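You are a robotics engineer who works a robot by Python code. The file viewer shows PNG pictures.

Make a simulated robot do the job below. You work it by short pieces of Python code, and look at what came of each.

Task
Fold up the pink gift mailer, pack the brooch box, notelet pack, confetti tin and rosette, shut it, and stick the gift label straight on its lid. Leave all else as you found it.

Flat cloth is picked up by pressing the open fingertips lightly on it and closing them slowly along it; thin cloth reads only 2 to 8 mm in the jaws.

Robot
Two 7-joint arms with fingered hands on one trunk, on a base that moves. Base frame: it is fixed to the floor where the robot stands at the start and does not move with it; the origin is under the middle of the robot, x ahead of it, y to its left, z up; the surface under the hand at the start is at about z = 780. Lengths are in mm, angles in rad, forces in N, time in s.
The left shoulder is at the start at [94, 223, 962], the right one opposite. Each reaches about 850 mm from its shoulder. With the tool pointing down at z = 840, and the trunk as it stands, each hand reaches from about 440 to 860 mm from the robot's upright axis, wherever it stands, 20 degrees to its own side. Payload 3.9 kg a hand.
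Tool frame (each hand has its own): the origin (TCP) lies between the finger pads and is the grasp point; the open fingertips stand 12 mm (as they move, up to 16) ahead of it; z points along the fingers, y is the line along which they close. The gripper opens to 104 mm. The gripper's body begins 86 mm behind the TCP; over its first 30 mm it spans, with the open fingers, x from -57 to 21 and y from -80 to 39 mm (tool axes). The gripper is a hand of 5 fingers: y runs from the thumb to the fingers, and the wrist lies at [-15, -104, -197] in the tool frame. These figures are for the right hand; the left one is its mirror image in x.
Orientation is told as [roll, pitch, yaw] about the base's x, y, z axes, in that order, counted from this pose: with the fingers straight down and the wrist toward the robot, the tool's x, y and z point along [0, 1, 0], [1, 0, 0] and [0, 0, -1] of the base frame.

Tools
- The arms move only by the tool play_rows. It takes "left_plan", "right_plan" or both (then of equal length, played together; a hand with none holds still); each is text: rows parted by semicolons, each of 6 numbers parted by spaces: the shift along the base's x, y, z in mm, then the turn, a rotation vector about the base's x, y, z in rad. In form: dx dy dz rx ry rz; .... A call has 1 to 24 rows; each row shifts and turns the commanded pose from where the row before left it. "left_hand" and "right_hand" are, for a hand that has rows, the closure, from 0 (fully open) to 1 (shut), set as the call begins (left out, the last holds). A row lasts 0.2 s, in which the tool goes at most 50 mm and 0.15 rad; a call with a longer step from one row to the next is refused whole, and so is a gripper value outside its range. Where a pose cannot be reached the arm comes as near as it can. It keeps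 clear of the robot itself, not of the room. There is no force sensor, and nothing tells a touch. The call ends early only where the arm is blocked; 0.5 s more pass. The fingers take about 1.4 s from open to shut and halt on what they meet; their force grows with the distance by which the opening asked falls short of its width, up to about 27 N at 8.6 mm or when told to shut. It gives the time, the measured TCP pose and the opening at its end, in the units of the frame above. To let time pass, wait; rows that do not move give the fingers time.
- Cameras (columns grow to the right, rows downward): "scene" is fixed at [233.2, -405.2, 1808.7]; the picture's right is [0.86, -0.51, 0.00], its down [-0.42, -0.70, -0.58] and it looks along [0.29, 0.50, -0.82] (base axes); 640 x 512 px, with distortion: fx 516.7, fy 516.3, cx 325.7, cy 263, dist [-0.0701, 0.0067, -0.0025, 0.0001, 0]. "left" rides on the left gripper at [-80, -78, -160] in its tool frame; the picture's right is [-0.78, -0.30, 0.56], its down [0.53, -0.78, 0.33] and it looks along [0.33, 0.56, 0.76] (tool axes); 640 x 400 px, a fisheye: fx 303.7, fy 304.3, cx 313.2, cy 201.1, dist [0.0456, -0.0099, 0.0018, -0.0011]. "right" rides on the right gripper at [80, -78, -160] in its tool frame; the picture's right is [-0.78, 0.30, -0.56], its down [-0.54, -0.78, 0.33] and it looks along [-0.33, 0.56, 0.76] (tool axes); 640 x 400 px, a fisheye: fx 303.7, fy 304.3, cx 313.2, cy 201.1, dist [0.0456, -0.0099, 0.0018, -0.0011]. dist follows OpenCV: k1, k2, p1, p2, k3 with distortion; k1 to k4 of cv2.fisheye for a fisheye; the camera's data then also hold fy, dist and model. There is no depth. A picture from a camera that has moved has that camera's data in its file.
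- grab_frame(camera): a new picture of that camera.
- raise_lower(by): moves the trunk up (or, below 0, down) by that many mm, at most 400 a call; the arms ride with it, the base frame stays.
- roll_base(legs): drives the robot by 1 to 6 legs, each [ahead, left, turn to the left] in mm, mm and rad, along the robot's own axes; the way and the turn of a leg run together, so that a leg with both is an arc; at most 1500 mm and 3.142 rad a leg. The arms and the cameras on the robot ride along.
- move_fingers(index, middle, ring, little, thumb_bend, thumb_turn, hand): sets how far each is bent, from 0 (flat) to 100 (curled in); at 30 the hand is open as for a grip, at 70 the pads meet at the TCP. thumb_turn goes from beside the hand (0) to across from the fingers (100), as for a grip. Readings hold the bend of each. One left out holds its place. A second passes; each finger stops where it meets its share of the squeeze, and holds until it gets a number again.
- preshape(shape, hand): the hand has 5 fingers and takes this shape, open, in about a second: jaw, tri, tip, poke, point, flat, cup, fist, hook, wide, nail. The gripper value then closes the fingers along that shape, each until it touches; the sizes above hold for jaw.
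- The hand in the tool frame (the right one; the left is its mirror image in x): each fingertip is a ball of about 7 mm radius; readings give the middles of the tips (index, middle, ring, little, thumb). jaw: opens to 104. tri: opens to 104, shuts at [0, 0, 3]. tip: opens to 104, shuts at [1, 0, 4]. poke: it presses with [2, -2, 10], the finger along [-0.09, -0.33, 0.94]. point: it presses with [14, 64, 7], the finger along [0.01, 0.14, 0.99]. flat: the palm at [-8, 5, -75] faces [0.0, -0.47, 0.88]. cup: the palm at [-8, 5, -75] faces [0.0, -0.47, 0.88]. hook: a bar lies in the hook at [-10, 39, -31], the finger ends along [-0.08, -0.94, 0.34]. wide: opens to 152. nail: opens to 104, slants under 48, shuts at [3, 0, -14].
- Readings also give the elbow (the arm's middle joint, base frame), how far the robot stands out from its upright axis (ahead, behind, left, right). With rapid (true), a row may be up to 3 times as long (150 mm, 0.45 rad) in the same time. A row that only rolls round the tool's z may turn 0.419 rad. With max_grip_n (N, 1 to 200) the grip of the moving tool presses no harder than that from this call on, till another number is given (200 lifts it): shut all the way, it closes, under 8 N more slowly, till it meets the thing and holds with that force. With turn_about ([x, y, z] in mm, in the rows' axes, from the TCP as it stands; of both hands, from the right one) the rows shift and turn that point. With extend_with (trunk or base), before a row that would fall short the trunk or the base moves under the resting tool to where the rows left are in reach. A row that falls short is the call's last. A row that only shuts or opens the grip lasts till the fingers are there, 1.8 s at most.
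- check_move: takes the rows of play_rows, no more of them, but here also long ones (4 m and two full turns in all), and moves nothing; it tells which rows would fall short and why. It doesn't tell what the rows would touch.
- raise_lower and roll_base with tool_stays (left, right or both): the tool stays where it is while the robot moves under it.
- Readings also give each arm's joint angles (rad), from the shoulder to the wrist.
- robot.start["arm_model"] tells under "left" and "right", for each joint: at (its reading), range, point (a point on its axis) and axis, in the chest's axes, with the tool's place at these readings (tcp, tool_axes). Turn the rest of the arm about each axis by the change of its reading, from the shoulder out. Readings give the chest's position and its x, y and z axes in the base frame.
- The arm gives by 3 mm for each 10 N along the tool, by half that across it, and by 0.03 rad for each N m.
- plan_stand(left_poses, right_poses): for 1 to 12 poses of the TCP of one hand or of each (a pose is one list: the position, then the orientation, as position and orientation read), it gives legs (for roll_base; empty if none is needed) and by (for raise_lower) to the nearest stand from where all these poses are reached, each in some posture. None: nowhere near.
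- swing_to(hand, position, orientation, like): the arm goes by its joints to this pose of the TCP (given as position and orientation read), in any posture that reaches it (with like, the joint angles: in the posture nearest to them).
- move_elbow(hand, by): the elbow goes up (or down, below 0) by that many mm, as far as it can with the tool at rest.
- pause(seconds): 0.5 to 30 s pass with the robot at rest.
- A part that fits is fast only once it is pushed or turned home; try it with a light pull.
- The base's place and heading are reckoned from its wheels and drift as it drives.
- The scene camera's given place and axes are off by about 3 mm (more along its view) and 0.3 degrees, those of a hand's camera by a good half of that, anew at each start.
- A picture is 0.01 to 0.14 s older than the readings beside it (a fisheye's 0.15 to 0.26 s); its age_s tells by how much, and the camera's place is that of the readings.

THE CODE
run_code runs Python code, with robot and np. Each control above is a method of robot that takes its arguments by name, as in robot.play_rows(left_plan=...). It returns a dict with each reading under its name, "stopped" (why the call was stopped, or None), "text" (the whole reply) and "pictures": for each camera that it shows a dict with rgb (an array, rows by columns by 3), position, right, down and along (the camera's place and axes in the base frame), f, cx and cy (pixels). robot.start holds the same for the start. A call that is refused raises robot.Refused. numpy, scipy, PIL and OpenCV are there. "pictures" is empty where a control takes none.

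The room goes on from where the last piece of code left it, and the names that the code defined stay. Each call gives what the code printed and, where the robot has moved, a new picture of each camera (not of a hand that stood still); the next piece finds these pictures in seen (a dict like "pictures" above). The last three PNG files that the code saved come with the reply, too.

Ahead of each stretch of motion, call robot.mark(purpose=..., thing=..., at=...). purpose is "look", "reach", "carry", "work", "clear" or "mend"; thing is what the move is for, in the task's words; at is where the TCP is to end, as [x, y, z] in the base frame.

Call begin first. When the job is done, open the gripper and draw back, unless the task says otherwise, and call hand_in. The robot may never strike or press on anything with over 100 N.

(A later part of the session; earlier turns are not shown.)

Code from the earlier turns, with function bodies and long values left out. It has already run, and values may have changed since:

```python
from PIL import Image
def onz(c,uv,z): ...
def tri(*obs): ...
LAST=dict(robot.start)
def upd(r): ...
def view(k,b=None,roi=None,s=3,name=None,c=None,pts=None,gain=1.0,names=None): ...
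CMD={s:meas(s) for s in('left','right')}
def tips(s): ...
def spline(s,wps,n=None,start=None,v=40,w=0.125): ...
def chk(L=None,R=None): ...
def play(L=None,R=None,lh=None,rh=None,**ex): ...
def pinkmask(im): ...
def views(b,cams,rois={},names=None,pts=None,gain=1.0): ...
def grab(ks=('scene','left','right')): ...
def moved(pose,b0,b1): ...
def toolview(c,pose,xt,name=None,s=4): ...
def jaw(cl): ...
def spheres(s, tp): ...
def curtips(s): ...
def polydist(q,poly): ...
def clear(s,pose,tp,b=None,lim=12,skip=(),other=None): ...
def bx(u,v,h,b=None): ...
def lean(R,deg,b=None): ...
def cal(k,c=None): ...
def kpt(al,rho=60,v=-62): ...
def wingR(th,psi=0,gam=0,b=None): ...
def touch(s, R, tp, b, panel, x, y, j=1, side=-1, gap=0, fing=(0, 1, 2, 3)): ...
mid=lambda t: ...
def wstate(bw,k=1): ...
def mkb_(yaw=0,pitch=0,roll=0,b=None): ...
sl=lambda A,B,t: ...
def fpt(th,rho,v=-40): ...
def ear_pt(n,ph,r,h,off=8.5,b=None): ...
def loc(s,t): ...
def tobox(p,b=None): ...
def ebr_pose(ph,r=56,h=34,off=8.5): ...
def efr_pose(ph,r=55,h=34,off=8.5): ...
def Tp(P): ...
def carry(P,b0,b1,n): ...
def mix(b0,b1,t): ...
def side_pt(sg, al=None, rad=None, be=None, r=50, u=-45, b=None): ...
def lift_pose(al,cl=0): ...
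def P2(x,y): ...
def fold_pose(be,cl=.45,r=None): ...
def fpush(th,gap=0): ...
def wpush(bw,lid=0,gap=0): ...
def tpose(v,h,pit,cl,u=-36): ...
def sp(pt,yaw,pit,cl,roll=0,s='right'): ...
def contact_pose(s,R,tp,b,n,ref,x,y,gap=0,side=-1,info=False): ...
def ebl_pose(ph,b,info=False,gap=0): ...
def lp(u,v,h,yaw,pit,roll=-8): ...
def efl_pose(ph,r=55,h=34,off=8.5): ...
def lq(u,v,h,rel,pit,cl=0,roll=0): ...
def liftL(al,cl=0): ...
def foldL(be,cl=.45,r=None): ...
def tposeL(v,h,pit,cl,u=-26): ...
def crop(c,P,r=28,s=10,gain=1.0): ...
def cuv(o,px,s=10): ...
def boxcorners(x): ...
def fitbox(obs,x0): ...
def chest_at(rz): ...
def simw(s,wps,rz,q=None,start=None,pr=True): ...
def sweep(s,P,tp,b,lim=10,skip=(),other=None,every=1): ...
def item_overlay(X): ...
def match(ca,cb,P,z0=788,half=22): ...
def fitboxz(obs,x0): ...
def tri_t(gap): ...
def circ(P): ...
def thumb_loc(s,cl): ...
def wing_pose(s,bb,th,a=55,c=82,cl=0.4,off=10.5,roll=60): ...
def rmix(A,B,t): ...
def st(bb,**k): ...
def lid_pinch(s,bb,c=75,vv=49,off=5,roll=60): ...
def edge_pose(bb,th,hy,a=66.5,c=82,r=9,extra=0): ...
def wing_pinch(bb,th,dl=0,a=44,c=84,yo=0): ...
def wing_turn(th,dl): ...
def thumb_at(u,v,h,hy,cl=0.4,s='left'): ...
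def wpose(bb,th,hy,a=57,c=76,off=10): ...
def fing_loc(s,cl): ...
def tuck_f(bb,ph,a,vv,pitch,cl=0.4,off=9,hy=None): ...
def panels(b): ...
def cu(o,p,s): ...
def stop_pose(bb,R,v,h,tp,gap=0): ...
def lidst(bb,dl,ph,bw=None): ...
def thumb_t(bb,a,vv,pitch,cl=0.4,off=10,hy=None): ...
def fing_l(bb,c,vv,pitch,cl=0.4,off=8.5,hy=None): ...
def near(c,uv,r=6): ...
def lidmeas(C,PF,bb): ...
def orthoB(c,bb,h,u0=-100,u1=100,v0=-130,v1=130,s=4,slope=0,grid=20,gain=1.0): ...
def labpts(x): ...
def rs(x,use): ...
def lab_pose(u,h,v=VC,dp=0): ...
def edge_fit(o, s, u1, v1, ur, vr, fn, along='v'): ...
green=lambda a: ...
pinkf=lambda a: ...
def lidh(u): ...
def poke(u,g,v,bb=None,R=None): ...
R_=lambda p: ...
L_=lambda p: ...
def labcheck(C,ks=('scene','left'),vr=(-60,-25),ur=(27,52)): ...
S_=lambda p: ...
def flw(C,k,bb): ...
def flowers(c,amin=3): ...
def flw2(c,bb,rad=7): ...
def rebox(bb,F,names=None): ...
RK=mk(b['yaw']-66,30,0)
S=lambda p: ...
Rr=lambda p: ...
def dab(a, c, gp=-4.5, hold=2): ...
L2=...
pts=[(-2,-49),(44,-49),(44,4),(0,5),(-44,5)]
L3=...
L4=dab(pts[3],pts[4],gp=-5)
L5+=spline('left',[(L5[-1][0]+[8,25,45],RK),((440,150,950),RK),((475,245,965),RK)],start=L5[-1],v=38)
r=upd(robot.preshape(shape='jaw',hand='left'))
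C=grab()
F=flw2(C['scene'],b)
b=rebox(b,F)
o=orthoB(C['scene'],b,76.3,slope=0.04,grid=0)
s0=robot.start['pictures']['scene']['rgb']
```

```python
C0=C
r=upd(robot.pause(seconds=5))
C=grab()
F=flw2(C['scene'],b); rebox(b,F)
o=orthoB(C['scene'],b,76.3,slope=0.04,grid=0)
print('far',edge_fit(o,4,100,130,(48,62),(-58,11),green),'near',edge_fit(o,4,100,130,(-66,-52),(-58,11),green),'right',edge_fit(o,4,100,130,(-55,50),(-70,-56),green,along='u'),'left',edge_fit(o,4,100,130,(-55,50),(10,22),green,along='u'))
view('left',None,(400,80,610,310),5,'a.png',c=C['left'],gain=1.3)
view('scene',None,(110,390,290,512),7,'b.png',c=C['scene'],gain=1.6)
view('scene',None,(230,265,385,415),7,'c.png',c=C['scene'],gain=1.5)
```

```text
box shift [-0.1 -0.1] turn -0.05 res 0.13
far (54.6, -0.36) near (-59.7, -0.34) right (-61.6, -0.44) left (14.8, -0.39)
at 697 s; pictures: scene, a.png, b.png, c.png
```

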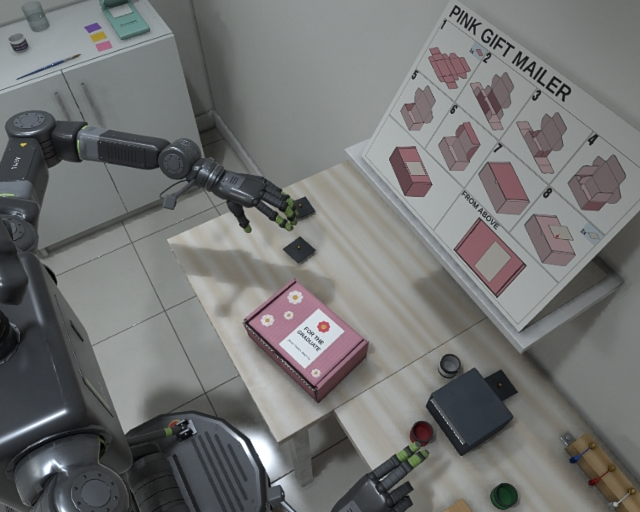

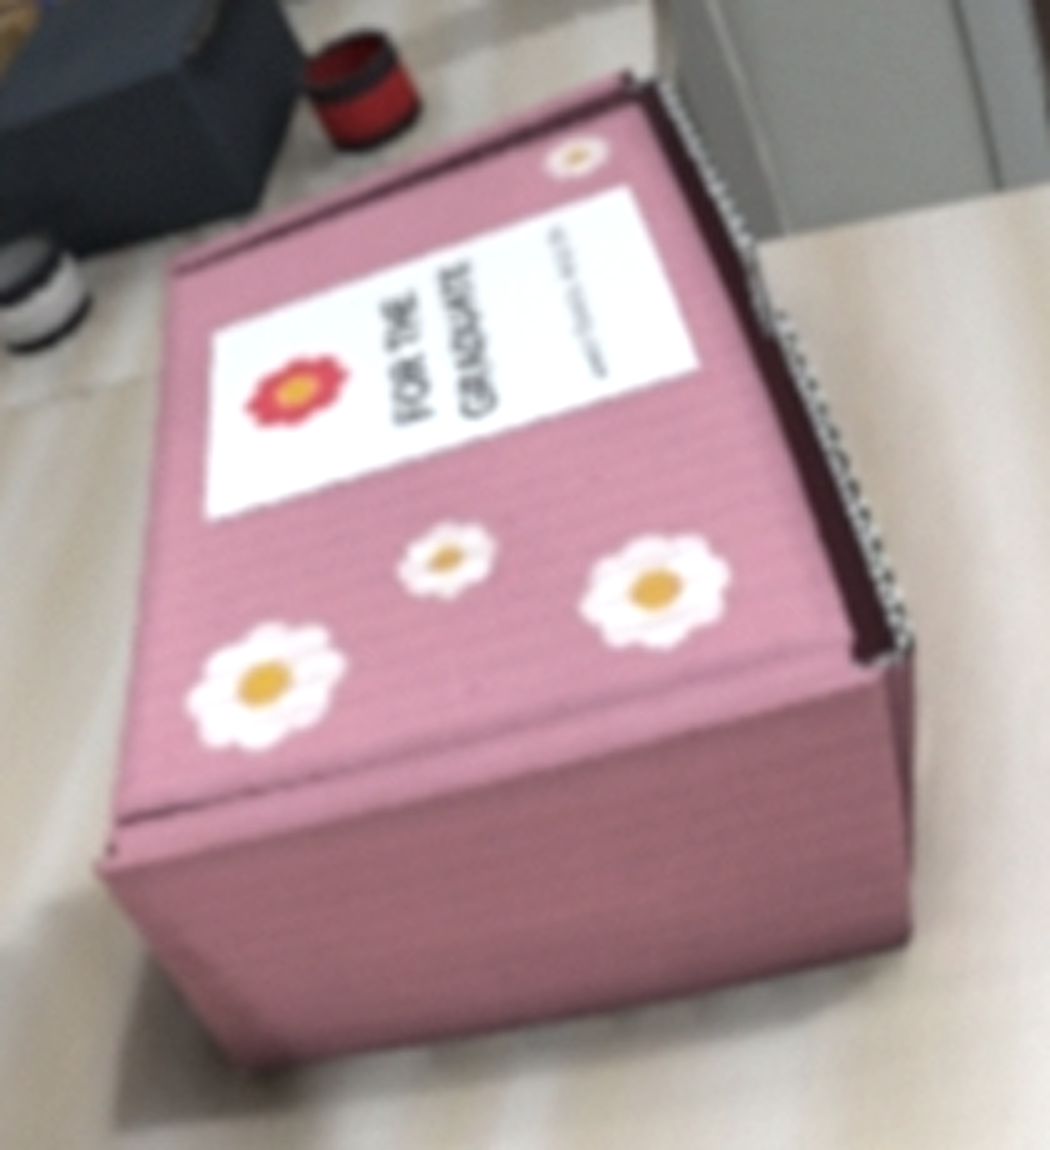

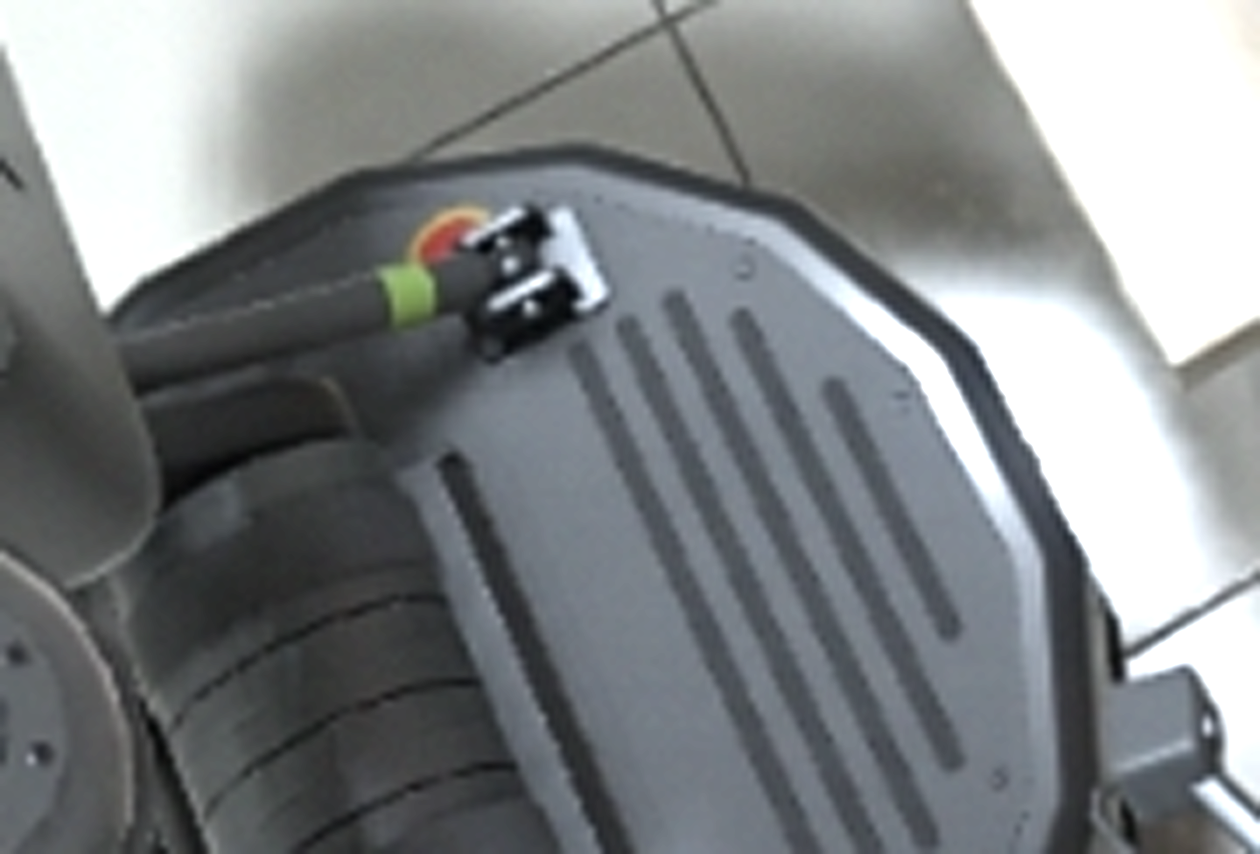

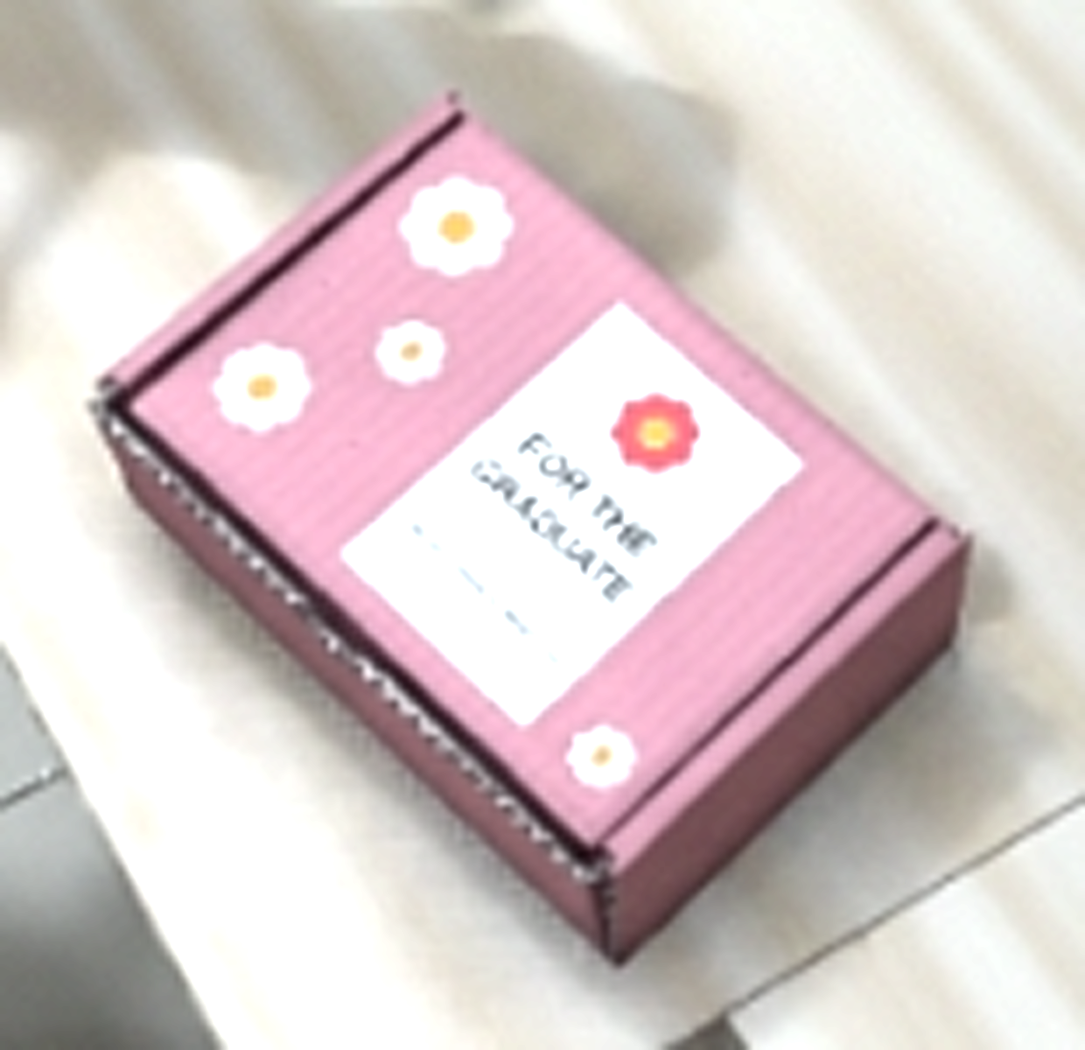

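```python
S=lambda p:(C['scene'],cu((230,265),p,7)); Lc=lambda p:(C['left'],cu((400,80),p,5))
for n,(a,c_) in dict(fwl=((97,405),(908,642)),fwr=((598,876),(652,82)),lidfl=((130,408),(852,632)),lidfr=((592,845),(634,104)),lidbl=((468,120),(120,820)),swl=((108,385),(880,668))).items():
    X,e=tri(S(a),Lc(c_)); print(n,tobox(X,b).round(1),e)
print('base right',tobox(onz(C['scene'],cu((230,265),(618,965),7),780.5),b).round(1),'base left',tobox(onz(C['left'],cu((400,80),(909,938),5),780.5),b).round(1))
print({n:(M[:3,3].round(1),tobox((np.c_[poly,np.zeros(len(poly))]@M[:3,:3].T+M[:3,3]),b).round(1)[[0,1,-2,-1]].tolist()) for n,(M,poly) in panels(b).items() if n in('fw',)})
view('scene',b,(230,265,385,415),7,'c.png',c=C['scene'],gain=1.2,names=['fw'])
view('left',b,(400,80,610,310),5,'a.png',c=C['left'],gain=1.3,names=['fw'])
```

```text
fwl [-78.3 101.4  77. ] [0.5, 0.5]
fwr [ -76.9 -107.6   73.9] [0.5, 0.5]
lidfl [-70.7  94.4  75.1] [0.3, 0.3]
lidfr [ -70.7 -100.1   73.7] [0.5, 0.5]
lidbl [68.9 94.8 77.7] [0.2, 0.2]
swl [-72.  104.5  76.7] [1.0, 1.0]
base right [ -72.1 -109.9   -2. ] base left [-71.9 104.   -2. ]
{'fw': (array([375.2,  22.3, 782.5]), [[-71.5, 104.3, 0.0], [-76.3, 104.3, 77.9], [-76.3, -104.3, 77.9], [-71.5, -104.3, 0.0]])}
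at 697 s; pictures: c.png, a.png
```

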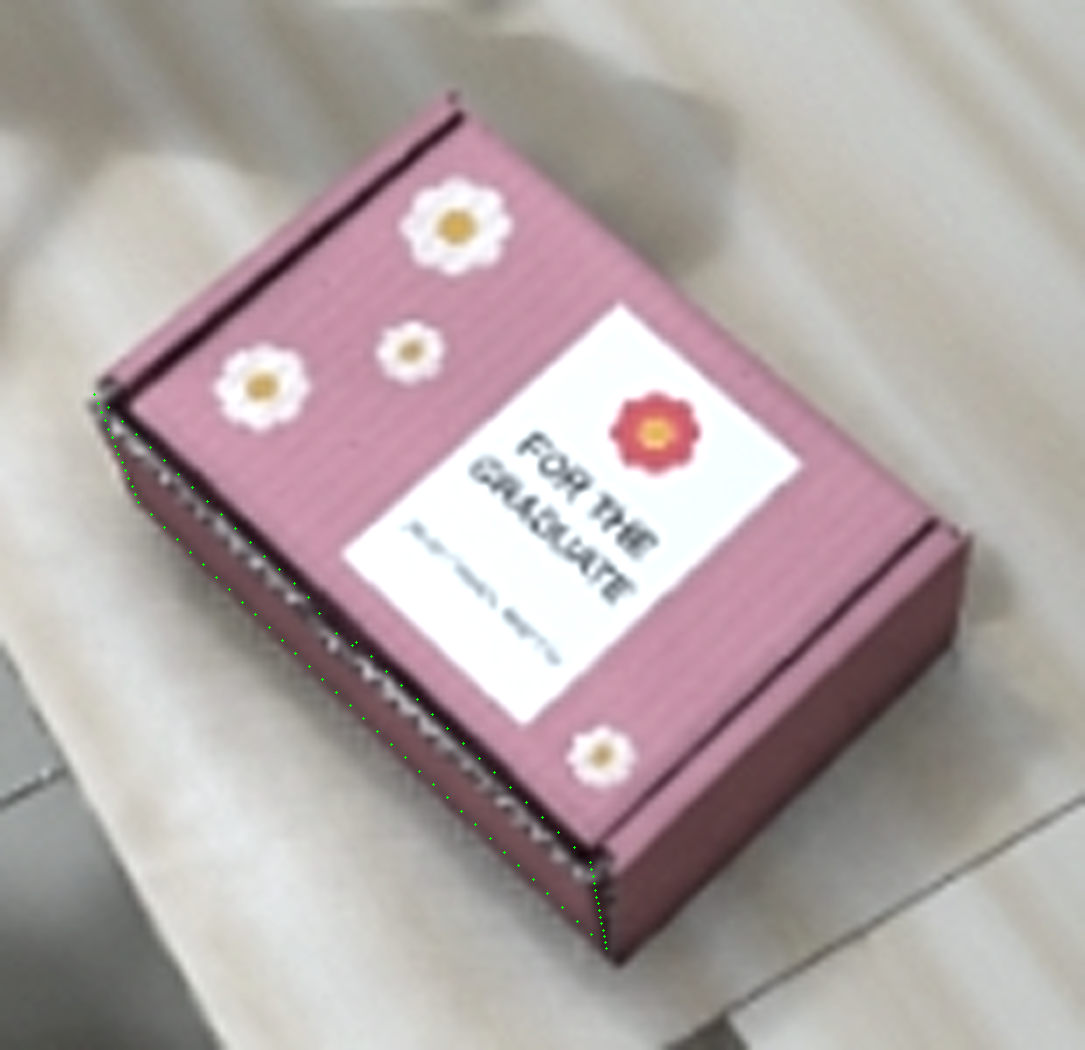

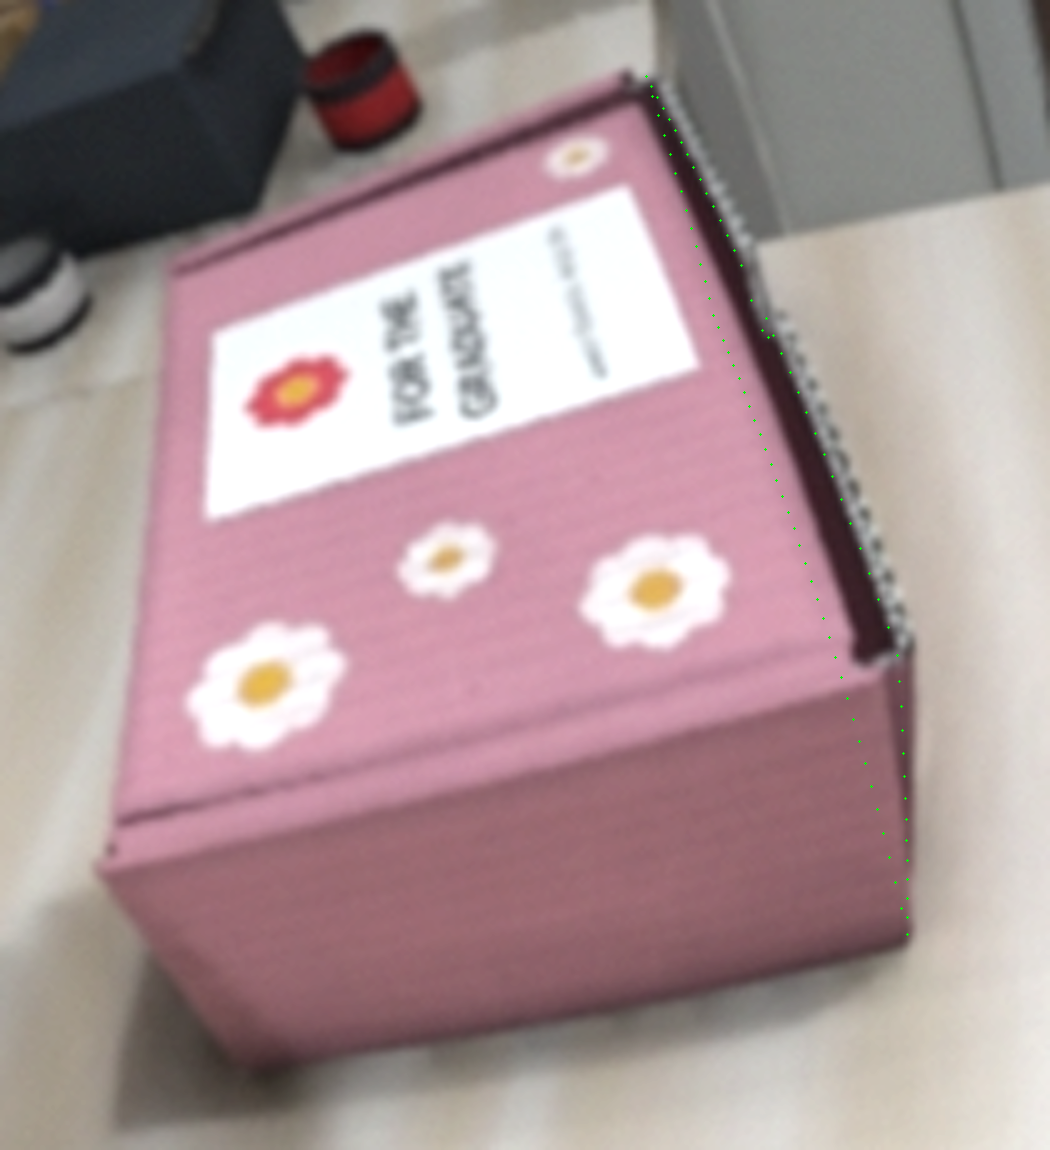

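Request:
hand_in()

```text
Handed in.
```

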